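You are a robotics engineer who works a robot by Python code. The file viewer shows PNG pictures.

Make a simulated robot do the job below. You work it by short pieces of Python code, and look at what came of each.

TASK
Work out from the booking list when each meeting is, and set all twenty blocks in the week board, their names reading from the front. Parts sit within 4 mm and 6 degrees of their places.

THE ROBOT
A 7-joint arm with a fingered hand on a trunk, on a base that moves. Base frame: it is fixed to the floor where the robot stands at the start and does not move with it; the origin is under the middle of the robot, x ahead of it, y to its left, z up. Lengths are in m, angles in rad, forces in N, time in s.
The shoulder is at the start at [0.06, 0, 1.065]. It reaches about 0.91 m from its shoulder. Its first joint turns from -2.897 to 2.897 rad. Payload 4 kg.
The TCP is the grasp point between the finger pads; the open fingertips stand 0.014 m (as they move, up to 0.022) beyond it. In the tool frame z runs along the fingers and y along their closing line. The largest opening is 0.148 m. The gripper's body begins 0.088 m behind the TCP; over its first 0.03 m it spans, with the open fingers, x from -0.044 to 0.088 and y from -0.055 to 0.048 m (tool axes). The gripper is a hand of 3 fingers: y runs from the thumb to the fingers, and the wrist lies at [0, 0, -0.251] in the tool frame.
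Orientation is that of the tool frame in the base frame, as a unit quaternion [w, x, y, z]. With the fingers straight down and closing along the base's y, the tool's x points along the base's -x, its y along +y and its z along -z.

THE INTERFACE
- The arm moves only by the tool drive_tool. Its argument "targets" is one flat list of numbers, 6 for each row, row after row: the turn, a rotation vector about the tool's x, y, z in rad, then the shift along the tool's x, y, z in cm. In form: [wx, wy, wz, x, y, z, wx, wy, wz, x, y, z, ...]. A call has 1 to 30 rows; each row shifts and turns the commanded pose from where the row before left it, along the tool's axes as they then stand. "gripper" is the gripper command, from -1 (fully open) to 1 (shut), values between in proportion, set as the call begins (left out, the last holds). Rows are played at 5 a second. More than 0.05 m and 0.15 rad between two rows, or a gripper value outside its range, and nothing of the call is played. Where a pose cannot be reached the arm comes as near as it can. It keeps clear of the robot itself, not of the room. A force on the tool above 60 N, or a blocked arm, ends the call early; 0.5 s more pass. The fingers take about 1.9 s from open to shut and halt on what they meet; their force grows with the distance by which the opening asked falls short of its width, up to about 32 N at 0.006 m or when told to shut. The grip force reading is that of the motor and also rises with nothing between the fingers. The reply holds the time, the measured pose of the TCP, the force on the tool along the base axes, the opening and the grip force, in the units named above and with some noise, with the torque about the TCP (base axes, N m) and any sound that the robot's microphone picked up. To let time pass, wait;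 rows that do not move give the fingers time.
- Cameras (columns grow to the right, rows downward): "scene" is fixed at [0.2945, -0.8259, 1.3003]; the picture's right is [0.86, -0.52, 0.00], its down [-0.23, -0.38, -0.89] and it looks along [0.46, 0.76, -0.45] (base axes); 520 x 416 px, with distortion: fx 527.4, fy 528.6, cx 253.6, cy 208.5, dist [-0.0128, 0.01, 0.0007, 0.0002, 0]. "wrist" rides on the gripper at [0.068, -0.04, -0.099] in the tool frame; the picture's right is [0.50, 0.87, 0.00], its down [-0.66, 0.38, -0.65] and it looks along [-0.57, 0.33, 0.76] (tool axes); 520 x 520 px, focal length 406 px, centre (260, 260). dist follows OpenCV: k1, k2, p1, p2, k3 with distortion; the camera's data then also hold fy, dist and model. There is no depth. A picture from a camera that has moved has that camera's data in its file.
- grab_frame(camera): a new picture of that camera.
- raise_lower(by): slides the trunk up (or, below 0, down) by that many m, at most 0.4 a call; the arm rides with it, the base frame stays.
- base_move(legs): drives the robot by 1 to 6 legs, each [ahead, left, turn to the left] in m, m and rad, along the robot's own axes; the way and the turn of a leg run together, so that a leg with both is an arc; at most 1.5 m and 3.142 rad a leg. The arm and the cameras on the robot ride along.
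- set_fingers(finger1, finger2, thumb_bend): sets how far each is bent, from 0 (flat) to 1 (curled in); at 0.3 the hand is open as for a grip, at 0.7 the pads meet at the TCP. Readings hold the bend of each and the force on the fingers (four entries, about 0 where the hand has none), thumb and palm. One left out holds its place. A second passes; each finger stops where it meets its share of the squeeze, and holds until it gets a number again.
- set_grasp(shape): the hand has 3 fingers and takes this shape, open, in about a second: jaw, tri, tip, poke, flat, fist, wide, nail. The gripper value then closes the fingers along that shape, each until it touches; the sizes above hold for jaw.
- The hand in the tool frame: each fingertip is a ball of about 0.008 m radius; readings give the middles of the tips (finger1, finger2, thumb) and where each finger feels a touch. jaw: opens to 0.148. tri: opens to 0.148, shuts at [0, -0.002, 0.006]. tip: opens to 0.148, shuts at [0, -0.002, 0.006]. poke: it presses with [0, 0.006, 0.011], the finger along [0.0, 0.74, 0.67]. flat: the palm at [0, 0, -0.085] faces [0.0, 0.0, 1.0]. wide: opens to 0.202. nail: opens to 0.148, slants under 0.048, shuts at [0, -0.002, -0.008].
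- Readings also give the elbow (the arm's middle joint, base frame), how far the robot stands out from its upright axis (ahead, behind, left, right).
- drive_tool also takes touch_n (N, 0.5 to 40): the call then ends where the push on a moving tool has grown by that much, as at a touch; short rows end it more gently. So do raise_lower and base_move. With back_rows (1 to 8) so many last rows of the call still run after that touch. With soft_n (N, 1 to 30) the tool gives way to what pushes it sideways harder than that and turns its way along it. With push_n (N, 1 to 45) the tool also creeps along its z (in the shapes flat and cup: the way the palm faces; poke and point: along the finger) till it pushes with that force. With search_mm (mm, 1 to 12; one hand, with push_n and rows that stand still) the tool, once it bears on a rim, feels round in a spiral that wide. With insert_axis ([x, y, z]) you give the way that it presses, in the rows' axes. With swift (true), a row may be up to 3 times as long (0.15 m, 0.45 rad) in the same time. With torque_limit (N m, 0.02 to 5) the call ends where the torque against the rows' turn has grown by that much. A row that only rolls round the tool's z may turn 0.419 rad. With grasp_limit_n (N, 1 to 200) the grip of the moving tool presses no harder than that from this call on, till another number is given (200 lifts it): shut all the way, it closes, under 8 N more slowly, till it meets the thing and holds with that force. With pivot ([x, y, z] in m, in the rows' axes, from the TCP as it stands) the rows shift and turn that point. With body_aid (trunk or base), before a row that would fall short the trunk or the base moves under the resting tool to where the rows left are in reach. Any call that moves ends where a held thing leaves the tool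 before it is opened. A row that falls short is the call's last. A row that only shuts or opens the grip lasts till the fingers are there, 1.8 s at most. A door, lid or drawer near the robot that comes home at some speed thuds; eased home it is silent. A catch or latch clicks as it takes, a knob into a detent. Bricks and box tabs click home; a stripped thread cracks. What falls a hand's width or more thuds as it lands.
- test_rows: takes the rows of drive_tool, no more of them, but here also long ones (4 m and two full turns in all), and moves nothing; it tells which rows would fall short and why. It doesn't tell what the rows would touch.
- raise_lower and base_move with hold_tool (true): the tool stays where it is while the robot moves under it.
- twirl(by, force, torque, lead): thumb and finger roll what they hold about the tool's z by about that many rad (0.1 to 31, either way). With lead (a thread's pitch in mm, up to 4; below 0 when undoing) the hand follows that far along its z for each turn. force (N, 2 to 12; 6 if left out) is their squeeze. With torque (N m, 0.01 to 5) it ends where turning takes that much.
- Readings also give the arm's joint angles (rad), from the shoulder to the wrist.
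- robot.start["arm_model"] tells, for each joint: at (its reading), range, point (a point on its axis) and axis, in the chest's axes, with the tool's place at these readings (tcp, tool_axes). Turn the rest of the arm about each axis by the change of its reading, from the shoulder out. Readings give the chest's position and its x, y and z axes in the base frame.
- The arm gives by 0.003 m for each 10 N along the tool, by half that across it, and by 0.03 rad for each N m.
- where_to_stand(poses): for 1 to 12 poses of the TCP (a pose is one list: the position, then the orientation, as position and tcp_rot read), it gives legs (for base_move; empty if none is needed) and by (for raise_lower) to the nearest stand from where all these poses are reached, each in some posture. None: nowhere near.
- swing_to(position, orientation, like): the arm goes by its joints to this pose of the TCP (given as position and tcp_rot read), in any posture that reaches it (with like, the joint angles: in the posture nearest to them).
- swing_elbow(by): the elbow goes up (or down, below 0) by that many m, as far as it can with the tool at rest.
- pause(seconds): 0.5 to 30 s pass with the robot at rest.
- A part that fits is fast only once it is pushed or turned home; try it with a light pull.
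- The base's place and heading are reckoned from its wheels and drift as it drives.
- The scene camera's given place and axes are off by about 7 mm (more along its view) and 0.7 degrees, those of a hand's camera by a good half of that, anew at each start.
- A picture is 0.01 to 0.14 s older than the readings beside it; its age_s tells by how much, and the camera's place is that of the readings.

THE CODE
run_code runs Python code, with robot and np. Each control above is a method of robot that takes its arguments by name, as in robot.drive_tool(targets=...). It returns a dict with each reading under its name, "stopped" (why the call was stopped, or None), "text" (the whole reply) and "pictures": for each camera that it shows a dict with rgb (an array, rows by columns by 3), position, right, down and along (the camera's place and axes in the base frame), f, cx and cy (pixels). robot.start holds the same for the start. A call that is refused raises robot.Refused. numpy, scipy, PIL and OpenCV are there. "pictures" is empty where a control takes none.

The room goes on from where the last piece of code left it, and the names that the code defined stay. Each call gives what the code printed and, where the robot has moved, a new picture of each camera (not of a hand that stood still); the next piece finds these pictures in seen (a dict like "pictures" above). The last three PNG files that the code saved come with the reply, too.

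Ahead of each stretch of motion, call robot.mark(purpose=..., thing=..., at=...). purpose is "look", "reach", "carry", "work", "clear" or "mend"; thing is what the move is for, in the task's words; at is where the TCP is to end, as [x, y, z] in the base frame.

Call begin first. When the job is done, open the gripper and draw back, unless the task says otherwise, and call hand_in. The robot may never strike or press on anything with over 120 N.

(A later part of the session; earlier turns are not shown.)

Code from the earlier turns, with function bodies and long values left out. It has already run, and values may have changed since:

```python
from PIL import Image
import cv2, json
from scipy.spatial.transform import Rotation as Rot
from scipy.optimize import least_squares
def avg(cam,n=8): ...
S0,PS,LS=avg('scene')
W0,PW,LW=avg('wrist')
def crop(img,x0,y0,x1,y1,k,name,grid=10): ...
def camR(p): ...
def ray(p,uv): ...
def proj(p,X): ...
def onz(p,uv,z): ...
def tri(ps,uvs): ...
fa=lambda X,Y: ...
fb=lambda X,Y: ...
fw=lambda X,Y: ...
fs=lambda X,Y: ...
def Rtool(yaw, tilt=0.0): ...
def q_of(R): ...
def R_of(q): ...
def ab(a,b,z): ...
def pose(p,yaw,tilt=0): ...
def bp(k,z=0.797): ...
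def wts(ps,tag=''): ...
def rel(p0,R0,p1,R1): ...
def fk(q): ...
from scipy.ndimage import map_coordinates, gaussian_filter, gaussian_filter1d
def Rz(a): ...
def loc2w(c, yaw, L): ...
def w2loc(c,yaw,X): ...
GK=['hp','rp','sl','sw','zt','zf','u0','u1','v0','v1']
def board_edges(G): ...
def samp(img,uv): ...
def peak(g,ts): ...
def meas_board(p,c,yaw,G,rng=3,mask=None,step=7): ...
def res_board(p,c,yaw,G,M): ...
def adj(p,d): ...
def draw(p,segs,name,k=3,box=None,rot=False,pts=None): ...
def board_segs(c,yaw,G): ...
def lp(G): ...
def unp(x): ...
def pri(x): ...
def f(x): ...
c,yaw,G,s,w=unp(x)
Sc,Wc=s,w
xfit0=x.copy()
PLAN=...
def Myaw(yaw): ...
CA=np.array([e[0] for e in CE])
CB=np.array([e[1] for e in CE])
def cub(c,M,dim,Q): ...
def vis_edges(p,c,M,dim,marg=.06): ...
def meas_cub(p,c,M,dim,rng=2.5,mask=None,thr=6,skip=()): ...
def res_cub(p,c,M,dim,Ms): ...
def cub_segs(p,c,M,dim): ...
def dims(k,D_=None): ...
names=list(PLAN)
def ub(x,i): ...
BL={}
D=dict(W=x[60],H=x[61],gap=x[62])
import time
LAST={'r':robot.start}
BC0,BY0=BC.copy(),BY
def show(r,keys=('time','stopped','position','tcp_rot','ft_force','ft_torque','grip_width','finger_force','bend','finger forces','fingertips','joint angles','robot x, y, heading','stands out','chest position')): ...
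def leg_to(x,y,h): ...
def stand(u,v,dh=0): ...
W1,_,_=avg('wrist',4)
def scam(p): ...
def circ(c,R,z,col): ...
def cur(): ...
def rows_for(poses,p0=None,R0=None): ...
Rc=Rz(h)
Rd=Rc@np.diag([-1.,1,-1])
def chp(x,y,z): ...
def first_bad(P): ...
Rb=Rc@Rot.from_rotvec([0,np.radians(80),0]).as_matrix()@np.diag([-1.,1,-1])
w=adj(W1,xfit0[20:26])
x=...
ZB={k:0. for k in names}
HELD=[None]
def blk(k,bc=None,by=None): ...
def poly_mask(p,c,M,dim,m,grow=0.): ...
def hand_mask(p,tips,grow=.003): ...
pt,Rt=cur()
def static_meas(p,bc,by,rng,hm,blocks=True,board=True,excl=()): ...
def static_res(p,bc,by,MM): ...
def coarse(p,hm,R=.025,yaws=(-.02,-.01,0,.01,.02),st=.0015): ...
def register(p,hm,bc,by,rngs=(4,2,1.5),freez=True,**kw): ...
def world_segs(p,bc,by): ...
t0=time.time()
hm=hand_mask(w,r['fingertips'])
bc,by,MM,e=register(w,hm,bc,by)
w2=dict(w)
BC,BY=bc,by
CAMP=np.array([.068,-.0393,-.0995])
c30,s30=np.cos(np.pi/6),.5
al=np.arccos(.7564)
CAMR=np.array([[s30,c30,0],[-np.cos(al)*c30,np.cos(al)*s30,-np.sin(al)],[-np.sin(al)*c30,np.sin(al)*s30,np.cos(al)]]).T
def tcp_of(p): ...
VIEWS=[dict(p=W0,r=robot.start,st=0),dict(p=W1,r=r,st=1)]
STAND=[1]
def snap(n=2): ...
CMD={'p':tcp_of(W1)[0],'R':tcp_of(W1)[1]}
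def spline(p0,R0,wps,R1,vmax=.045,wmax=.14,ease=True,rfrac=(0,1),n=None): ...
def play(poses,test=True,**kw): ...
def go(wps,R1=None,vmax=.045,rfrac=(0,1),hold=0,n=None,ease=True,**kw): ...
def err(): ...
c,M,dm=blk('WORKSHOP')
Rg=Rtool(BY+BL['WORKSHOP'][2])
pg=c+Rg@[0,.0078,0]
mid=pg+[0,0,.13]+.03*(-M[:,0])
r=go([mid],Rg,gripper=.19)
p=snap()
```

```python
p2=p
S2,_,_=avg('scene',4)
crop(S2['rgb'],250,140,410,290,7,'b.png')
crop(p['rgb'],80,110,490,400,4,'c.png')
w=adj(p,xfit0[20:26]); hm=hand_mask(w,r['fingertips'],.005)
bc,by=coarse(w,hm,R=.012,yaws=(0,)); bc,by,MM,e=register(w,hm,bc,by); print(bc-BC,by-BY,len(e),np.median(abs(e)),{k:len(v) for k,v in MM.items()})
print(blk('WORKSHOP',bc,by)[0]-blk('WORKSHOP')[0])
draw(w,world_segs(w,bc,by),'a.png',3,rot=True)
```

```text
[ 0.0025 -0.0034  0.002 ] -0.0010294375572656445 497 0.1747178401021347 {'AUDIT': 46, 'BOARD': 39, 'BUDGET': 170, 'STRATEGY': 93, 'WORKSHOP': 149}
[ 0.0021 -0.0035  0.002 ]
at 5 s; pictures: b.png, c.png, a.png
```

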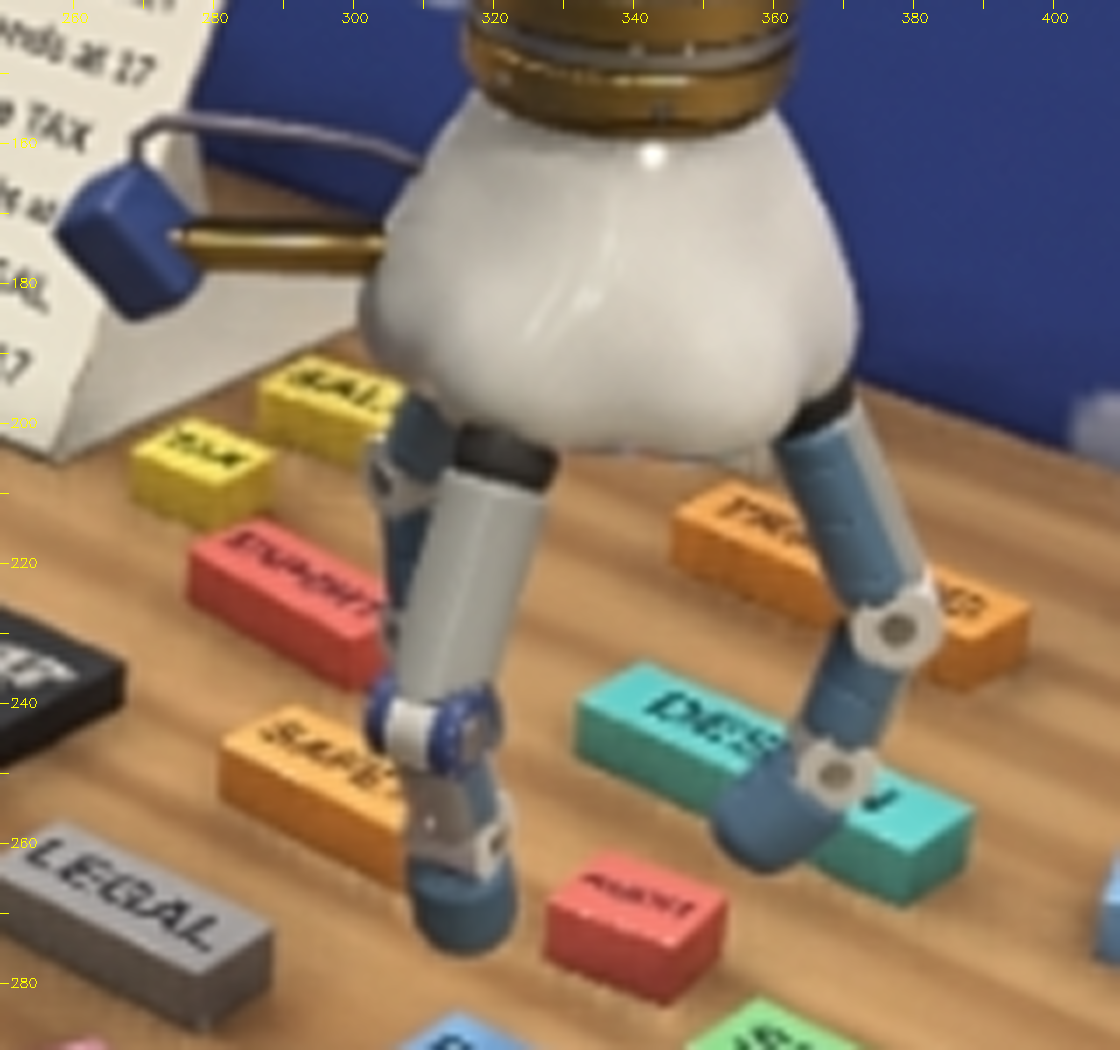

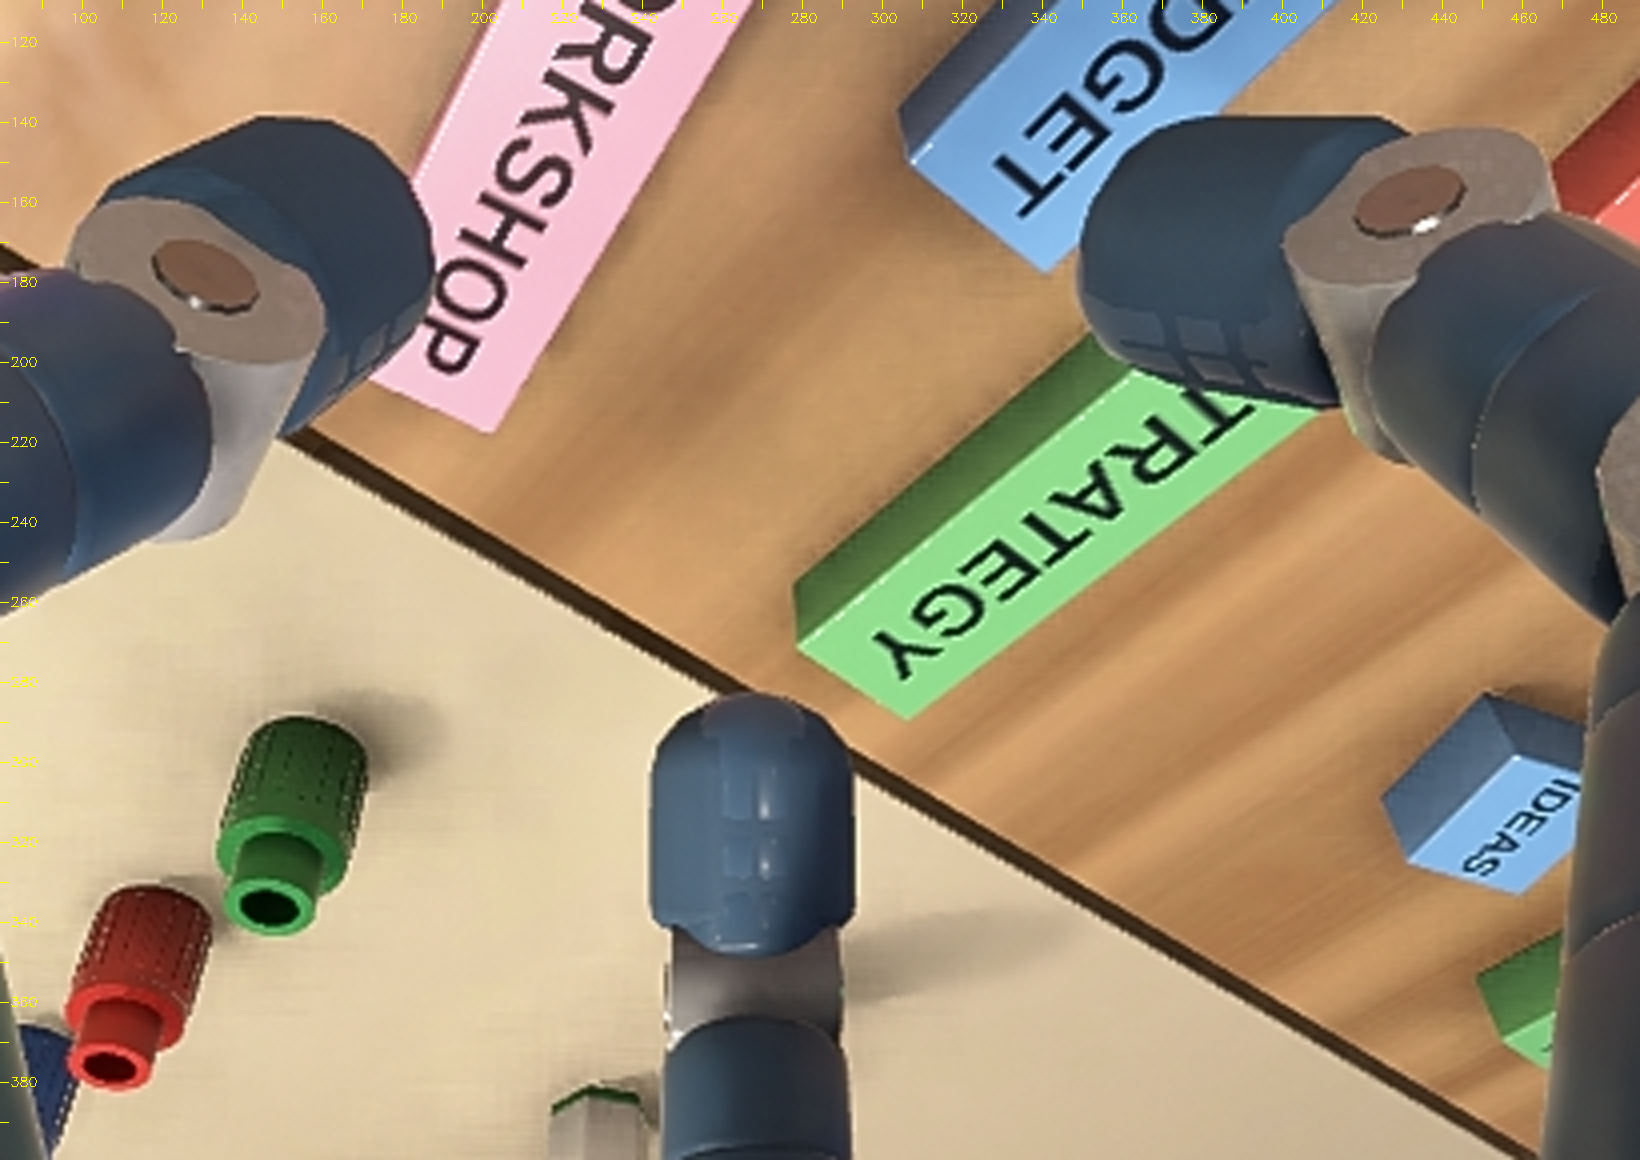

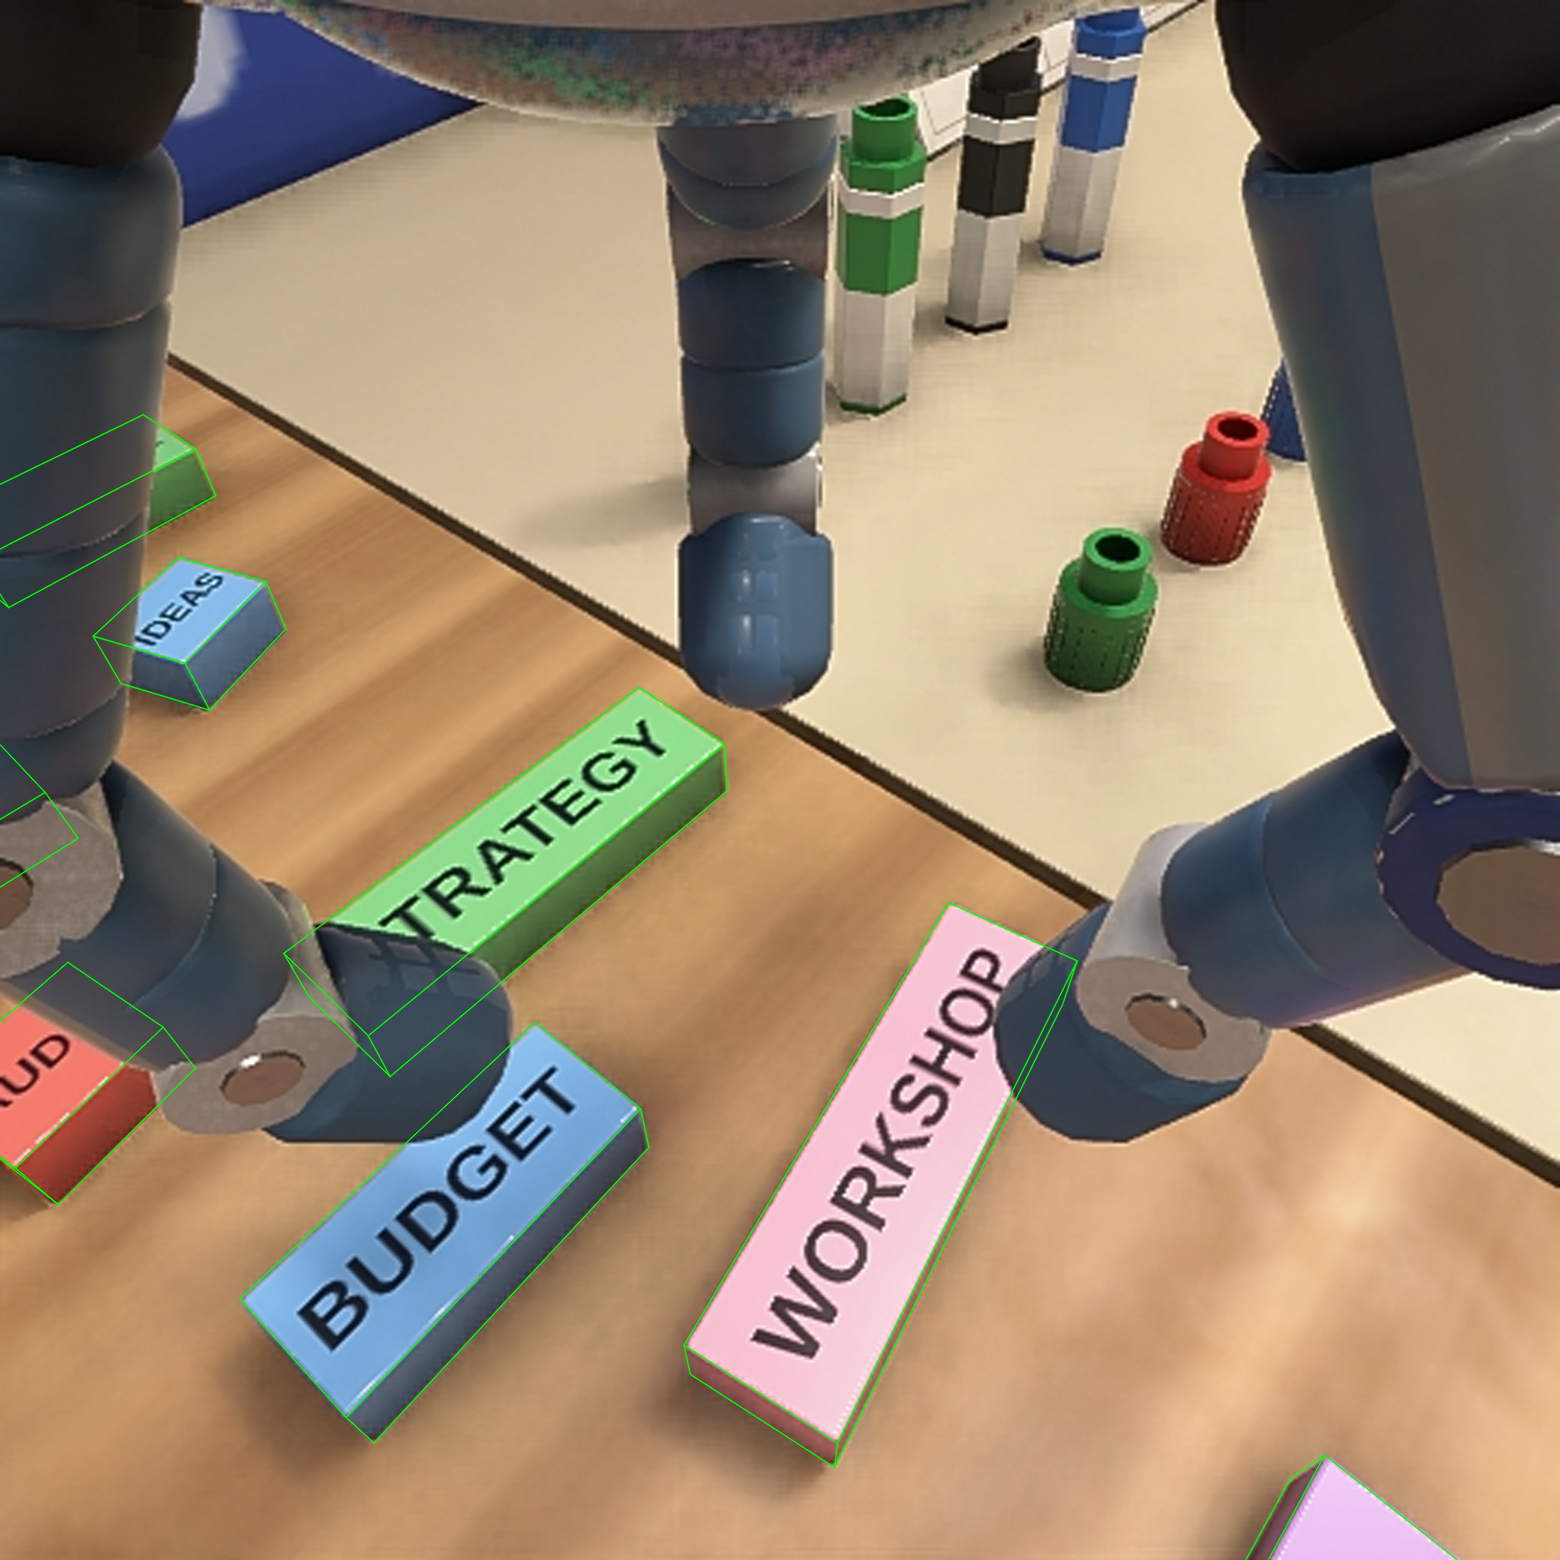

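```python
for q in [r['pictures'].get('wrist'),p2,seen.get('wrist'),robot.grab_frame(camera='wrist')['pictures']['wrist']]:
    if q is not None: print(q['position'],q['along'],q['right'],q.get('age_s'))
print(r['position'],r['tcp_rot'],tcp_of(p2),q_of(tcp_of(p2)[1]))
print(np.abs(r['pictures']['wrist']['rgb'].astype(int)-p2['rgb']).mean())
for V in VIEWS:
    rr=V['r']; pf,Rf,_=fk(rr['joint angles']); Rch=np.array(rr['chest axes']).T
    print('fk',Rch@pf+rr['chest position'],'read',rr['position'],'cam',tcp_of(V['p'])[0])
```

```text
[ 0.6456 -0.2828  1.0157] [ 0.5339 -0.373  -0.7588] [0.5759 0.8175 0.0034] 0.036
[ 0.6456 -0.2828  1.0157] [ 0.5339 -0.373  -0.7588] [0.5759 0.8175 0.0034] 0.036
[ 0.6456 -0.2828  1.0157] [ 0.5339 -0.373  -0.7588] [0.5759 0.8175 0.0034] 0.036
[0.7094, -0.3282, 0.9152] [-0.001, 0.538, 0.843, 0.002] (array([ 0.7097, -0.3275,  0.9159]), array([[-0.42  ,  0.9075, -0.0011],
       [ 0.9075,  0.42  ,  0.0049],
       [ 0.0049,  0.0011, -1.    ]])) [np.float64(-0.0017776146610240563), np.float64(0.5384960824988217), np.float64(0.8426242802128254), np.float64(0.0017696370692732478)]
Traceback (most recent call last):
  File "code18", line 5, in <module>
    print(np.abs(r['pictures']['wrist']['rgb'].astype(int)-p2['rgb']).mean())
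                 ~~~~~~~~~~~~~^^^^^^^^^
KeyError: 'wrist'
at 5 s; pictures: none, as the robot has not moved
```

```python
CAL={'d':xfit0[20:26].copy(),'s':xfit0[14:20].copy()}
ST={0:(BC0.copy(),BY0),1:(BC.copy(),BY)}
def hand_mask(p,tips,grow=.003):
    m=np.zeros((520,520),np.uint8)
    Rm=CAMR@Rot.from_rotvec(CAL['d'][3:]).as_matrix(); Pm=CAMP+CAMR@CAL['d'][:3]
    for t,az in zip(tips,(30,150,270)):
        e=np.array([np.cos(np.radians(az)),np.sin(np.radians(az)),0]);t=np.array(t); rr=t@e
        sl=np.radians(np.interp(rr,[.008,.038,.082],[62,42,0])); ez=np.array([0,0,1.])
        d=t+.016*(e*np.sin(sl)-ez*np.cos(sl)); s2=np.radians(np.interp(rr,[.008,.038,.082],[42,22,-14]))
        mid=d+.03*(e*np.sin(s2)-ez*np.cos(s2)); b=e*.036+[0,0,-.088]
        for P0,P1,rad in((t,d,.0102),(d,mid,.011),(mid,b,.0125)):
            for s_ in np.linspace(0,1,12):
                X=P0*(1-s_)+P1*s_; c=(X-Pm)@Rm
                if c[2]<.008: continue
                ph=np.linspace(0,2*np.pi,16,endpoint=False); n=c/np.linalg.norm(c); a=np.cross(n,[0,1,0]);a/=np.linalg.norm(a);b2=np.cross(n,a)
                Y=c+(rad+grow*min(1,c[2]/.1))*(np.outer(np.cos(ph),a)+np.outer(np.sin(ph),b2)); Y[:,2]=np.maximum(Y[:,2],.004)
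                U=np.clip(Y[:,:2]/Y[:,2:]*406.2+260,-3000,3000); cv2.fillConvexPoly(m,cv2.convexHull(U.round().astype(np.int32)),1)
    m[474:]=1
    return m
def wcam(p): return adj(p,CAL['d'])
def free_cam(w,hm,bc,by,rngs=(3,1.5),sp=.003,sr=.006,**kw):
    x=np.zeros(6)
    for rng in rngs:
        MM=static_meas(adj(w,x),bc,by,rng,hm,**kw)
        x=least_squares(lambda x:np.r_[static_res(adj(w,x),bc,by,MM)/.5,x[:3]/sp,x[3:]/sr],x,x_scale=.003,loss='cauchy').x
    return x,MM,static_res(adj(w,x),bc,by,MM)
def prep(V,coarseR=0):
    w=wcam(V['p']); hm=hand_mask(w,V['r']['fingertips'],.003); bc,by=ST[V['st']]
    if coarseR: bc,by=coarse(w,hm,R=coarseR,yaws=(0,))
    bc,by,_,_=register(w,hm,bc,by,rngs=(4,2))
    x,MM,e=free_cam(w,hm,bc,by,rngs=(2,1.3)); V['MM']=MM; V['BL']={k:(BL[k].copy(),ZB[k]) for k in names}; V['moved']=set(MOVED)
    return len(e),np.median(abs(e))
MOVED=set(); BL0={k:v.copy() for k,v in BL.items()}
for i,V in enumerate(VIEWS): print(prep(V,.009 if i==2 else 0))
MS0=static_meas(Sc,BC0,BY0,1.2,np.zeros((416,520),np.uint8))
from scipy.sparse import lil_matrix
def BA(views,sp=.0004,sr=.0007,verbose=True,apply=True):
    global G,D,Sc,BC,BY
    sts=sorted({V['st'] for V in views}|{0}); nS=len(sts)
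    x0=np.r_[CAL['d'],CAL['s'],[G[k] for k in GK],D['W'],D['H'],D['gap'],ST[STAND[0]][0][2],np.concatenate([[ST[s][0][0],ST[s][0][1],ST[s][1]] for s in sts]),np.concatenate([BL0[k] for k in names]),np.zeros(6*len(views))]
    oS=26;oB=oS+3*nS;oV=oB+60
    def one(p,bc,by,G_,D_,x,MM,moved):
        out=[]
        for k,m in MM.items():
            if k=='board': out.append(res_board(p,bc,by,G_,m))
            elif k not in moved:
                i=names.index(k);b=x[oB+3*i:oB+3*i+3]
                out.append(res_cub(p,loc2w(bc,by,[b[0],b[1],D_['H']])[0],Myaw(by+b[2]),[PLAN[k][2]*G_['hp']-D_['gap'],D_['W'],D_['H']],m))
        return np.concatenate(out) if out else np.zeros(0)
    def stp(x,s): j=oS+3*sts.index(s); return np.array([x[j],x[j+1],x[25]]),x[j+2]
    def f(x,parts=False):
        G_=dict(zip(GK,x[12:22]));D_=dict(W=x[22],H=x[23],gap=x[24]);R=[]
        for j,V in enumerate(views): R.append(one(adj(adj(V['p'],x[:6]),x[oV+6*j:oV+6*j+6]),*stp(x,V['st']),G_,D_,x,V['MM'],V['moved']))
        R.append(one(adj(S0,x[6:12]),*stp(x,0),G_,D_,x,MS0,set())*.5)
        if parts: return R
        e=np.concatenate(R)/.25; e=np.sign(e)*np.sqrt(np.log1p(e*e))*.35
        pr=[x[:3]/.003,x[3:6]/.006,x[6:9]/.005,x[9:12]/.008,(x[oV:].reshape(-1,6)/([sp]*3+[sr]*3)).ravel(),(x[oB:oV]-x0[oB:oV])/np.tile([.01,.01,.2],20)]
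        # the fingers' mirror plane, seen in the hand camera
        Rm=CAMR@Rot.from_rotvec(x[3:6]).as_matrix(); Pm=CAMP+CAMR@x[:3]
        for X,u in FING:
            c=(np.array(X)-Pm)@Rm; pr.append([(406.2*c[0]/c[2]+260-u)/.6])
        return np.concatenate([e]+pr)
    sol=least_squares(f,x0,x_scale=.003,method='lm' ,max_nfev=8*len(x0)); x=sol.x
    sd=np.sqrt(np.diag(np.linalg.inv(sol.jac.T@sol.jac)))
    if verbose:
        print('cam',x[:6]*1e3,'+-',sd[:6]*1e3);print('cam shift in tool mm',CAMR@x[:3]*1e3);print({k:round(1e3*float(v),2) for k,v in zip(GK+['W','H','gap','z'],x[12:26])},sd[[12,25]]*1e3)
        print('per view',np.round(x[oV:].reshape(-1,6)*1e3,2),[round(float(np.median(abs(e))),3) for e in f(x,True)]); print(x[oS:oB].reshape(-1,3))
    if apply:
        CAL['d']=x[:6].copy();CAL['s']=x[6:12].copy();Sc=adj(S0,x[6:12]);G=dict(zip(GK,x[12:22]));D=dict(W=x[22],H=x[23],gap=x[24])
        for s in sts: ST[s]=stp(x,s)
        for i,k in enumerate(names):
            BL0[k]=x[oB+3*i:oB+3*i+3].copy()
            if k not in MOVED: BL[k]=BL0[k].copy()
        BC,BY=ST[STAND[0]]
    return x
FING=[([-.0325,.01875,.0062],267.6),([.0162,-.0094,.0062],268.4),([-.039,.0225,-.06],269.6)]
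t0=time.time(); x=BA(VIEWS); print(time.time()-t0)
```

```text
(2533, np.float64(0.0684756436397658))
(2200, np.float64(0.15249760939571938))
(546, np.float64(0.22207452112594578))
cam [-3.0444 -0.2743 -3.4946 -0.3364  3.2758  2.0584] +- [0.2826 1.7332 1.9869 0.8061 1.8038 1.7935]
cam shift in tool mm [ 0.6371 -3.8832 -2.4639]
{'hp': 36.33, 'rp': 46.52, 'sl': 145.47, 'sw': 15.69, 'zt': 13.94, 'zf': 7.71, 'u0': -209.29, 'u1': 164.84, 'v0': -122.31, 'v1': 150.62, 'W': 30.08, 'H': 18.15, 'gap': 0.7, 'z': 773.3} [0.1182 2.8633]
per view [[-0.04  0.17 -0.17  0.18  0.12 -0.03]
 [ 0.03  0.03 -0.21 -0.16  0.16 -0.02]
 [ 0.1  -0.2   0.32 -0.03 -0.03  0.14]] [0.069, 0.082, 0.06, 0.037]
[[0.6032 0.0584 0.2695]
 [0.5966 0.0638 0.2712]]
80.72999572753906
at 5 s; pictures: none, as the robot has not moved
```

```python
PHI=np.radians(7); RB=.008; TZ=.0062
def bend(r_): return .3+(.082-r_)/.185
def grasp_pose(c,yaw,yf,zf,clear,phi=None):
    # c: centre of the block's top; yf: tool y of the two finger balls; zf: their height over the top; clear: their gap behind the block
    R=Rtool(yaw,PHI if phi is None else phi); v=np.array([np.cos(yaw),np.sin(yaw),0])
    return c+v*(D['W']/2+RB+clear)+[0,0,zf]-R@[0,yf,TZ],R
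k='AUDIT'; c,M,dm=blk(k); pg,Rg=grasp_pose(c,BY+BL[k][2],.00675,0,.0025)
robot.mark(purpose='reach',thing='AUDIT block',at=pg.tolist())
r=go([pg+[0,0,.03]],Rg); show(r)
r=robot.set_fingers(finger1=bend(.0135),finger2=bend(.0135),thumb_bend=bend(.047)); LAST['r']=r; show(r)
p=snap(); print(err())
print(prep(VIEWS[-1],.006))
w=wcam(p); hm=hand_mask(w,r['fingertips']); bc,by,MM,e=register(w,hm,BC,BY); print(bc-BC,by-BY,len(e),np.median(abs(e)),{k:len(v) for k,v in MM.items()},blk(k,bc,by)[0]-blk(k)[0])
w2=dict(w);w2['rgb']=(w['rgb']*(1-.3*hm[...,None])+np.array([60,0,0])*hm[...,None]).astype(np.uint8)
draw(w2,world_segs(w,bc,by),'a.png',3,rot=True)
```

```text
  time 7.3
  stopped None
  position [0.8441, -0.2221, 0.8242]
  tcp_rot [0.034, 0.557, 0.828, 0.05]
  ft_force [-0.4, 0.4, 0.3]
  ft_torque [-0.02, -0.03, -0.04]
  grip_width 0.0596
  finger_force 0.0
  bend [0.54, 0.54, 0.54]
  finger forces [0.1, 0.0, 0.0, 0.0, 0.0, 0.0]
  fingertips [[0.0323, 0.0189, 0.0063], [-0.0316, 0.0189, 0.0062], [0.0, -0.038, 0.0065]]
  joint angles [0.251, 0.817, -0.182, 1.525, 0.288, 0.721, -0.689]
  robot x, y, heading [0.2337, -0.1965, 0.271]
  stands out [0.627, 0.338, 0.323, 0.282]
  chest position [0.2338, -0.1956, 1.0639]
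  time 8.2
  stopped None
  position [0.844, -0.2222, 0.8245]
  tcp_rot [0.034, 0.557, 0.828, 0.05]
  ft_force [0.3, -0.4, -0.2]
  ft_torque [0.0, -0.03, 0.02]
  grip_width 0.0419
  finger_force 0.2
  bend [0.67, 0.67, 0.48]
  finger forces [0.0, 0.0, 0.0, 0.0, 0.0, 0.0]
  fingertips [[0.0127, 0.008, 0.0056], [-0.013, 0.0073, 0.0057], [0.0005, -0.0476, 0.0056]]
  joint angles [0.251, 0.817, -0.182, 1.527, 0.288, 0.719, -0.691]
  robot x, y, heading [0.2338, -0.1965, 0.271]
  stands out [0.62, 0.338, 0.323, 0.282]
  chest position [0.2339, -0.1956, 1.0639]
('meas-cmd mm', array([ 0.6366,  0.8448, -1.2884]), 'mrad', array([-0.0077,  3.231 ,  2.7838]), 'read-cam mm', array([-0.3684, -2.0538, -0.9964]))
(448, np.float64(0.214120692796441))
[-0.0019 -0.0013  0.0026] 0.003614457947367644 445 0.3033181202410129 {'AUDIT': 158, 'DESIGN': 103, 'PAYROLL': 122, 'SAFETY': 48, 'STRATEGY': 14} [-0.0008 -0.0004  0.0026]
at 8 s; pictures: scene, wrist, a.png
```

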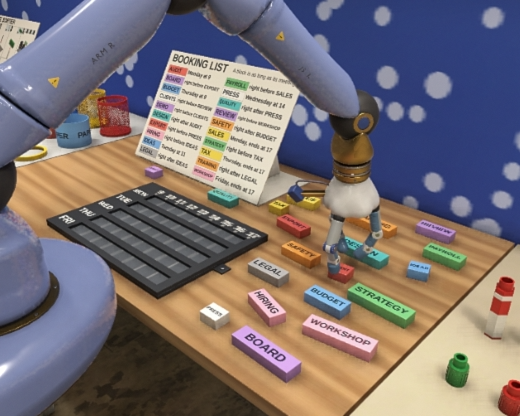

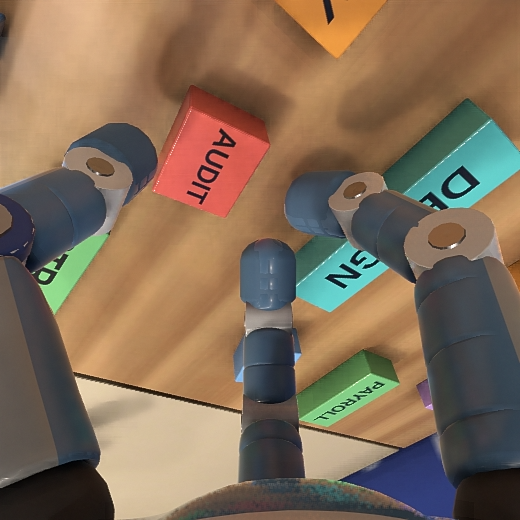

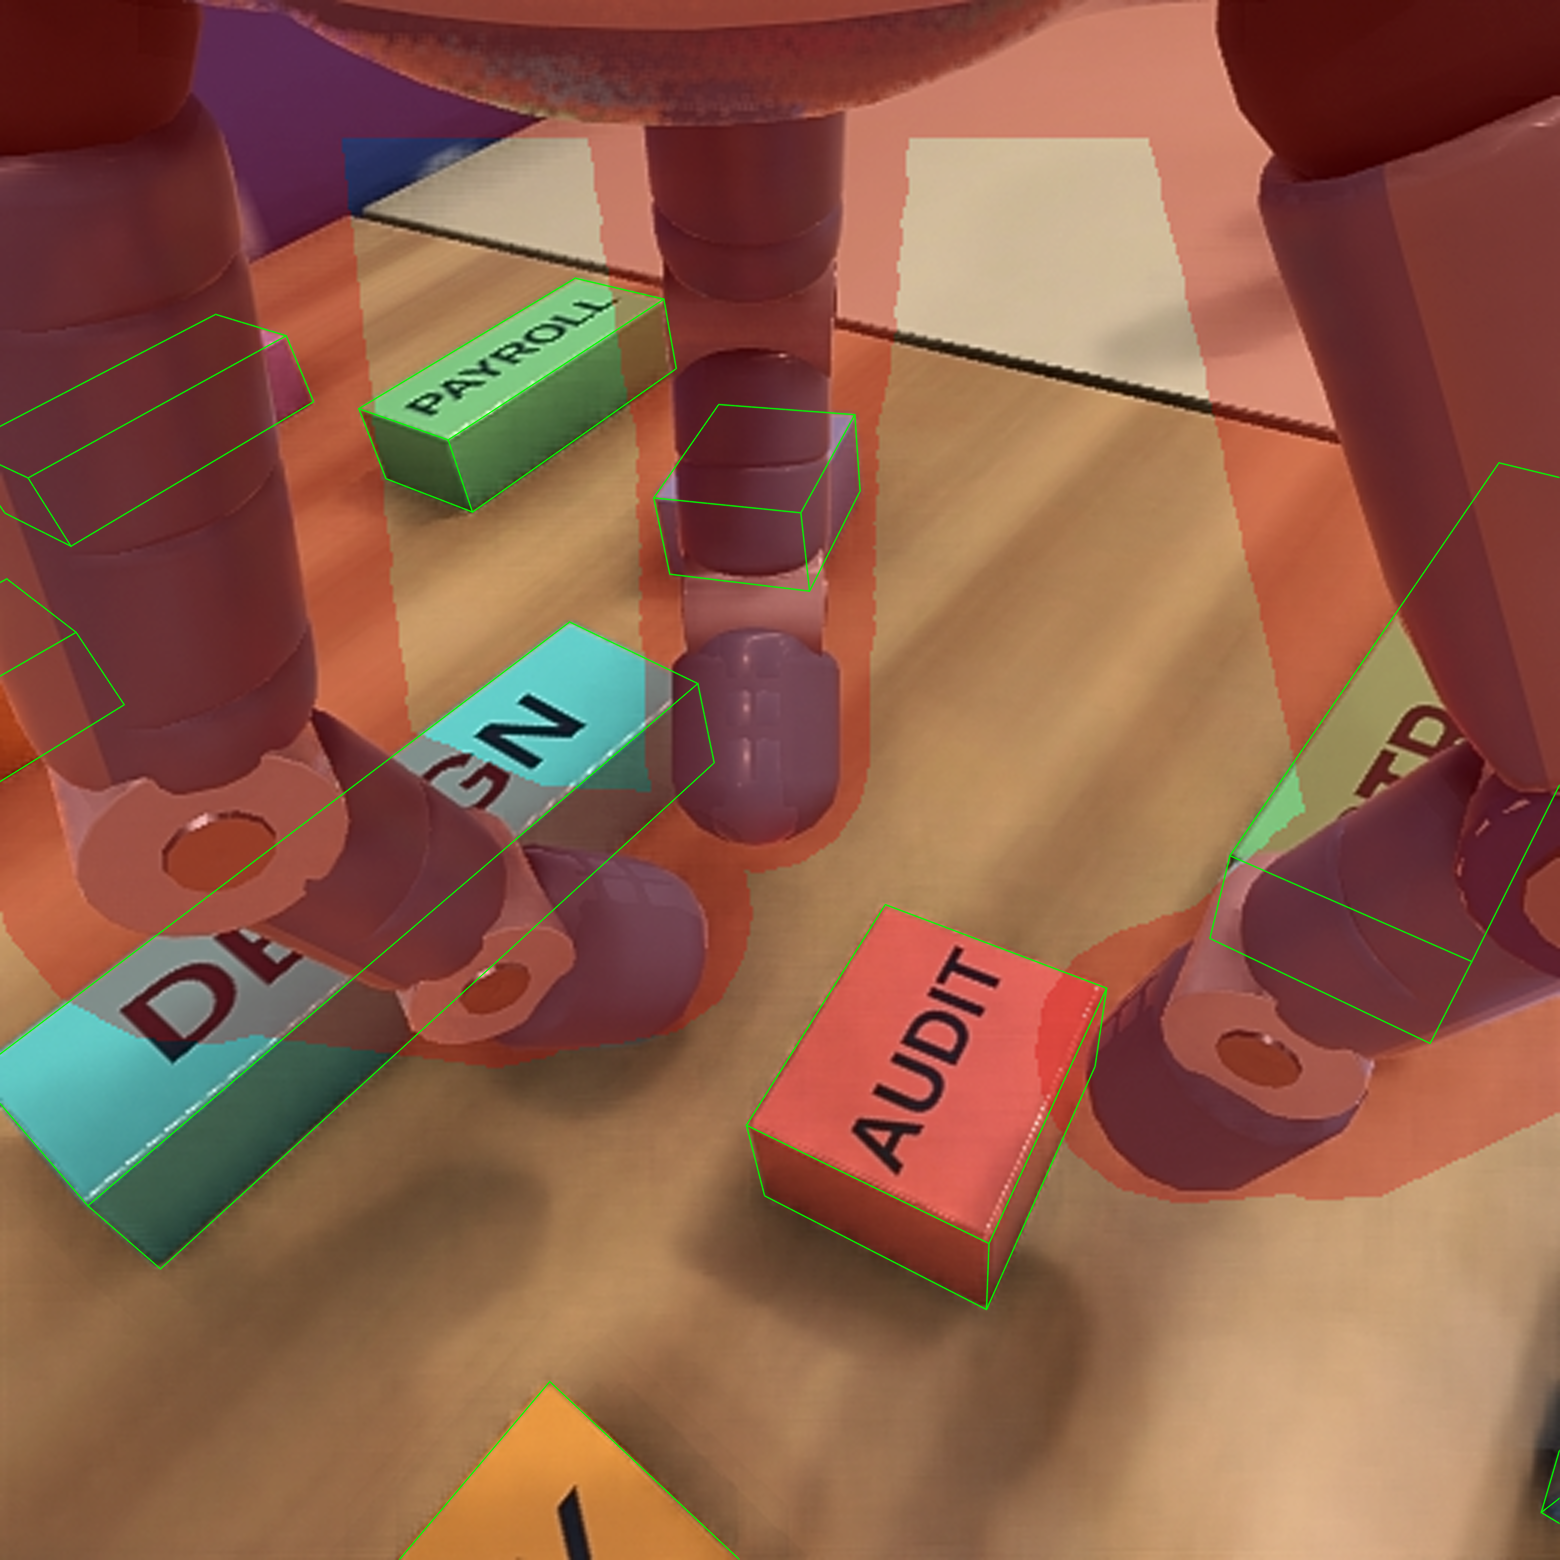

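```python
_AC={}
def arrs(M):
    a=_AC.get(id(M))
    if a is None or a[0] is not M:
        a=(M,np.array([m[0] for m in M]),np.array([m[1] for m in M])[:,None],np.array([m[2] for m in M]),np.array([m[3] for m in M])); _AC[id(M)]=a
    return a[1:]
_BE={}
def res_board(p,c,yaw,G,M):
    key=tuple(G[k] for k in GK)
    if key not in _BE:
        if len(_BE)>200:_BE.clear()
        E=board_edges(G); _BE[key]=(np.array([e[0] for e in E]),np.array([e[1] for e in E]))
    Aa,Bb=_BE[key]; ei,t,uv,nn=arrs(M)
    return ((proj(p,loc2w(c,yaw,Aa[ei]*(1-t)+Bb[ei]*t))-uv)*nn).sum(1)
def res_cub(p,c,M,dim,Ms):
    if not Ms: return np.zeros(0)
    ei,t,uv,nn=arrs(Ms)
    return ((proj(p,cub(c,M,dim,CA[ei]*(1-t)+CB[ei]*t))-uv)*nn).sum(1)
def camR(p):
    key=p.get('_R')
    if key is not None and key[0] is p['along']: return key[1]
    u,_,vt=np.linalg.svd(np.array([p['right'],p['down'],p['along']]).T); R=u@vt; p['_R']=(p['along'],R); return R
FING+=[([-.0128,.0074,.0056],267.7)]
t0=time.time(); x=BA(VIEWS,sp=.0006,sr=.001); print(time.time()-t0)
w=wcam(p); hm=hand_mask(w,r['fingertips']); bc,by,MM,e=register(w,hm,BC,BY); print(bc-BC,by-BY,len(e),np.median(abs(e)),blk(k,bc,by)[0]-blk(k)[0])
```

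```text
cam [-3.1517 -0.16   -4.0787 -0.8557  3.6339  1.2383] +- [0.2768 1.6602 1.91   0.7851 1.7273 1.7867]
cam shift in tool mm [ 0.8395 -4.1239 -2.9805]
{'hp': 36.1, 'rp': 46.22, 'sl': 144.56, 'sw': 15.59, 'zt': 13.87, 'zf': 7.68, 'u0': -207.94, 'u1': 163.77, 'v0': -121.52, 'v1': 149.66, 'W': 29.82, 'H': 18.1, 'gap': 0.8, 'z': 776.52} [0.0904 2.6862]
per view [[-0.13  0.31 -0.35  0.63  0.34  0.08]
 [ 0.06  0.02 -0.23 -0.24  0.75 -0.27]
 [ 0.2   0.21 -0.22 -0.44  0.02  0.06]
 [-0.16 -0.54  0.65  0.03 -0.67  0.24]] [0.07, 0.083, 0.066, 0.136, 0.037]
[[0.6011 0.0568 0.2705]
 [0.5961 0.0614 0.2725]]
38.39428949356079
[-0.0002 -0.      0.0009] 0.0008179594951318592 448 0.14819900245384005 [0.     0.0002 0.0009]
at 8 s; pictures: none, as the robot has not moved
```

```python
def sync():
    # offset between commanded and measured pose, as last seen
    p,R=tcp_of(LAST['p']); CMD['p'],CMD['R']=p.copy(),R.copy()
sync()
c,M,dm=blk(k,bc,by); pg,Rg=grasp_pose(c,by+BL[k][2],.0076,0,.003)
print(pg-CMD['p'])
r=go([pg+[0,0,.001]],Rg,vmax=.012); show(r,('time','position','ft_force'))
p_a=snap(); print(err())
p0=CMD['p'].copy()
r=play([(p0-[0,0,.001*i],Rg) for i in range(1,12)],touch_n=1.5); print(r['text'])
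p=snap(); print(tcp_of(p_a)[0],tcp_of(p)[0])
Image.fromarray(p['rgb'][::-1,::-1]).resize((1560,1560),Image.LANCZOS).save('w.png')
```

```text
[-0.0027 -0.0009 -0.0247]
  time 9.0
  position [0.8413, -0.2214, 0.8006]
  ft_force [0.2, -1.0, 0.2]
('meas-cmd mm', array([-0.4034, -0.0669, -0.6812]), 'mrad', array([-0.6382,  2.5433, -2.2268]), 'read-cam mm', array([ 0.0311, -0.2604, -0.4724]))
STOPPED: stopped in row 3: the force on the tool changed by as much as was asked; the commanded pose now lies on the row's line, as far along as the tool got
time: 10.1
position: [0.8414, -0.2215, 0.8002]
tcp_rot: [0.033, 0.554, 0.831, 0.05]
ft_force: [-0.2, -0.1, -0.7]
ft_torque: [0.02, 0.02, 0.03]
grip_width: 0.0418
finger_force: 0.5
shape: fingers
bend: [0.67, 0.67, 0.48]
finger forces: [0.1, 0.0, 0.0, 0.1, 0.8, 0.0]
fingertips: [[0.0123, 0.0073, 0.0056], [-0.0125, 0.0062, 0.0057], [0.0001, -0.0491, 0.0066]]
touch: [-, -, [0.0003, -0.0535, 0.0139]]
joint angles: [0.264, 0.857, -0.164, 1.538, 0.293, 0.668, -0.71]
elbow: [0.5707, -0.1805, 1.257]
joints allow a turn about the tool's z of: [4.189, -3.142]
trunk travel left (down, up): [-0.5, 0.09]
robot x, y, heading: [0.2338, -0.1965, 0.271]
stands out: [0.617, 0.338, 0.323, 0.282]
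chest position: [0.2338, -0.1956, 1.0639]
chest axes: [[0.9632, 0.2688, -0.0001], [-0.2688, 0.9632, 0.0], [0.0001, 0.0001, 1.0]]
stopped in row 3: the force on the tool changed by as much as was asked; the commanded pose now lies on the row's line, as far along as the tool got
[ 0.8413 -0.2211  0.8011] [ 0.8414 -0.2212  0.8007]
at 10 s; pictures: scene, wrist, w.png
```

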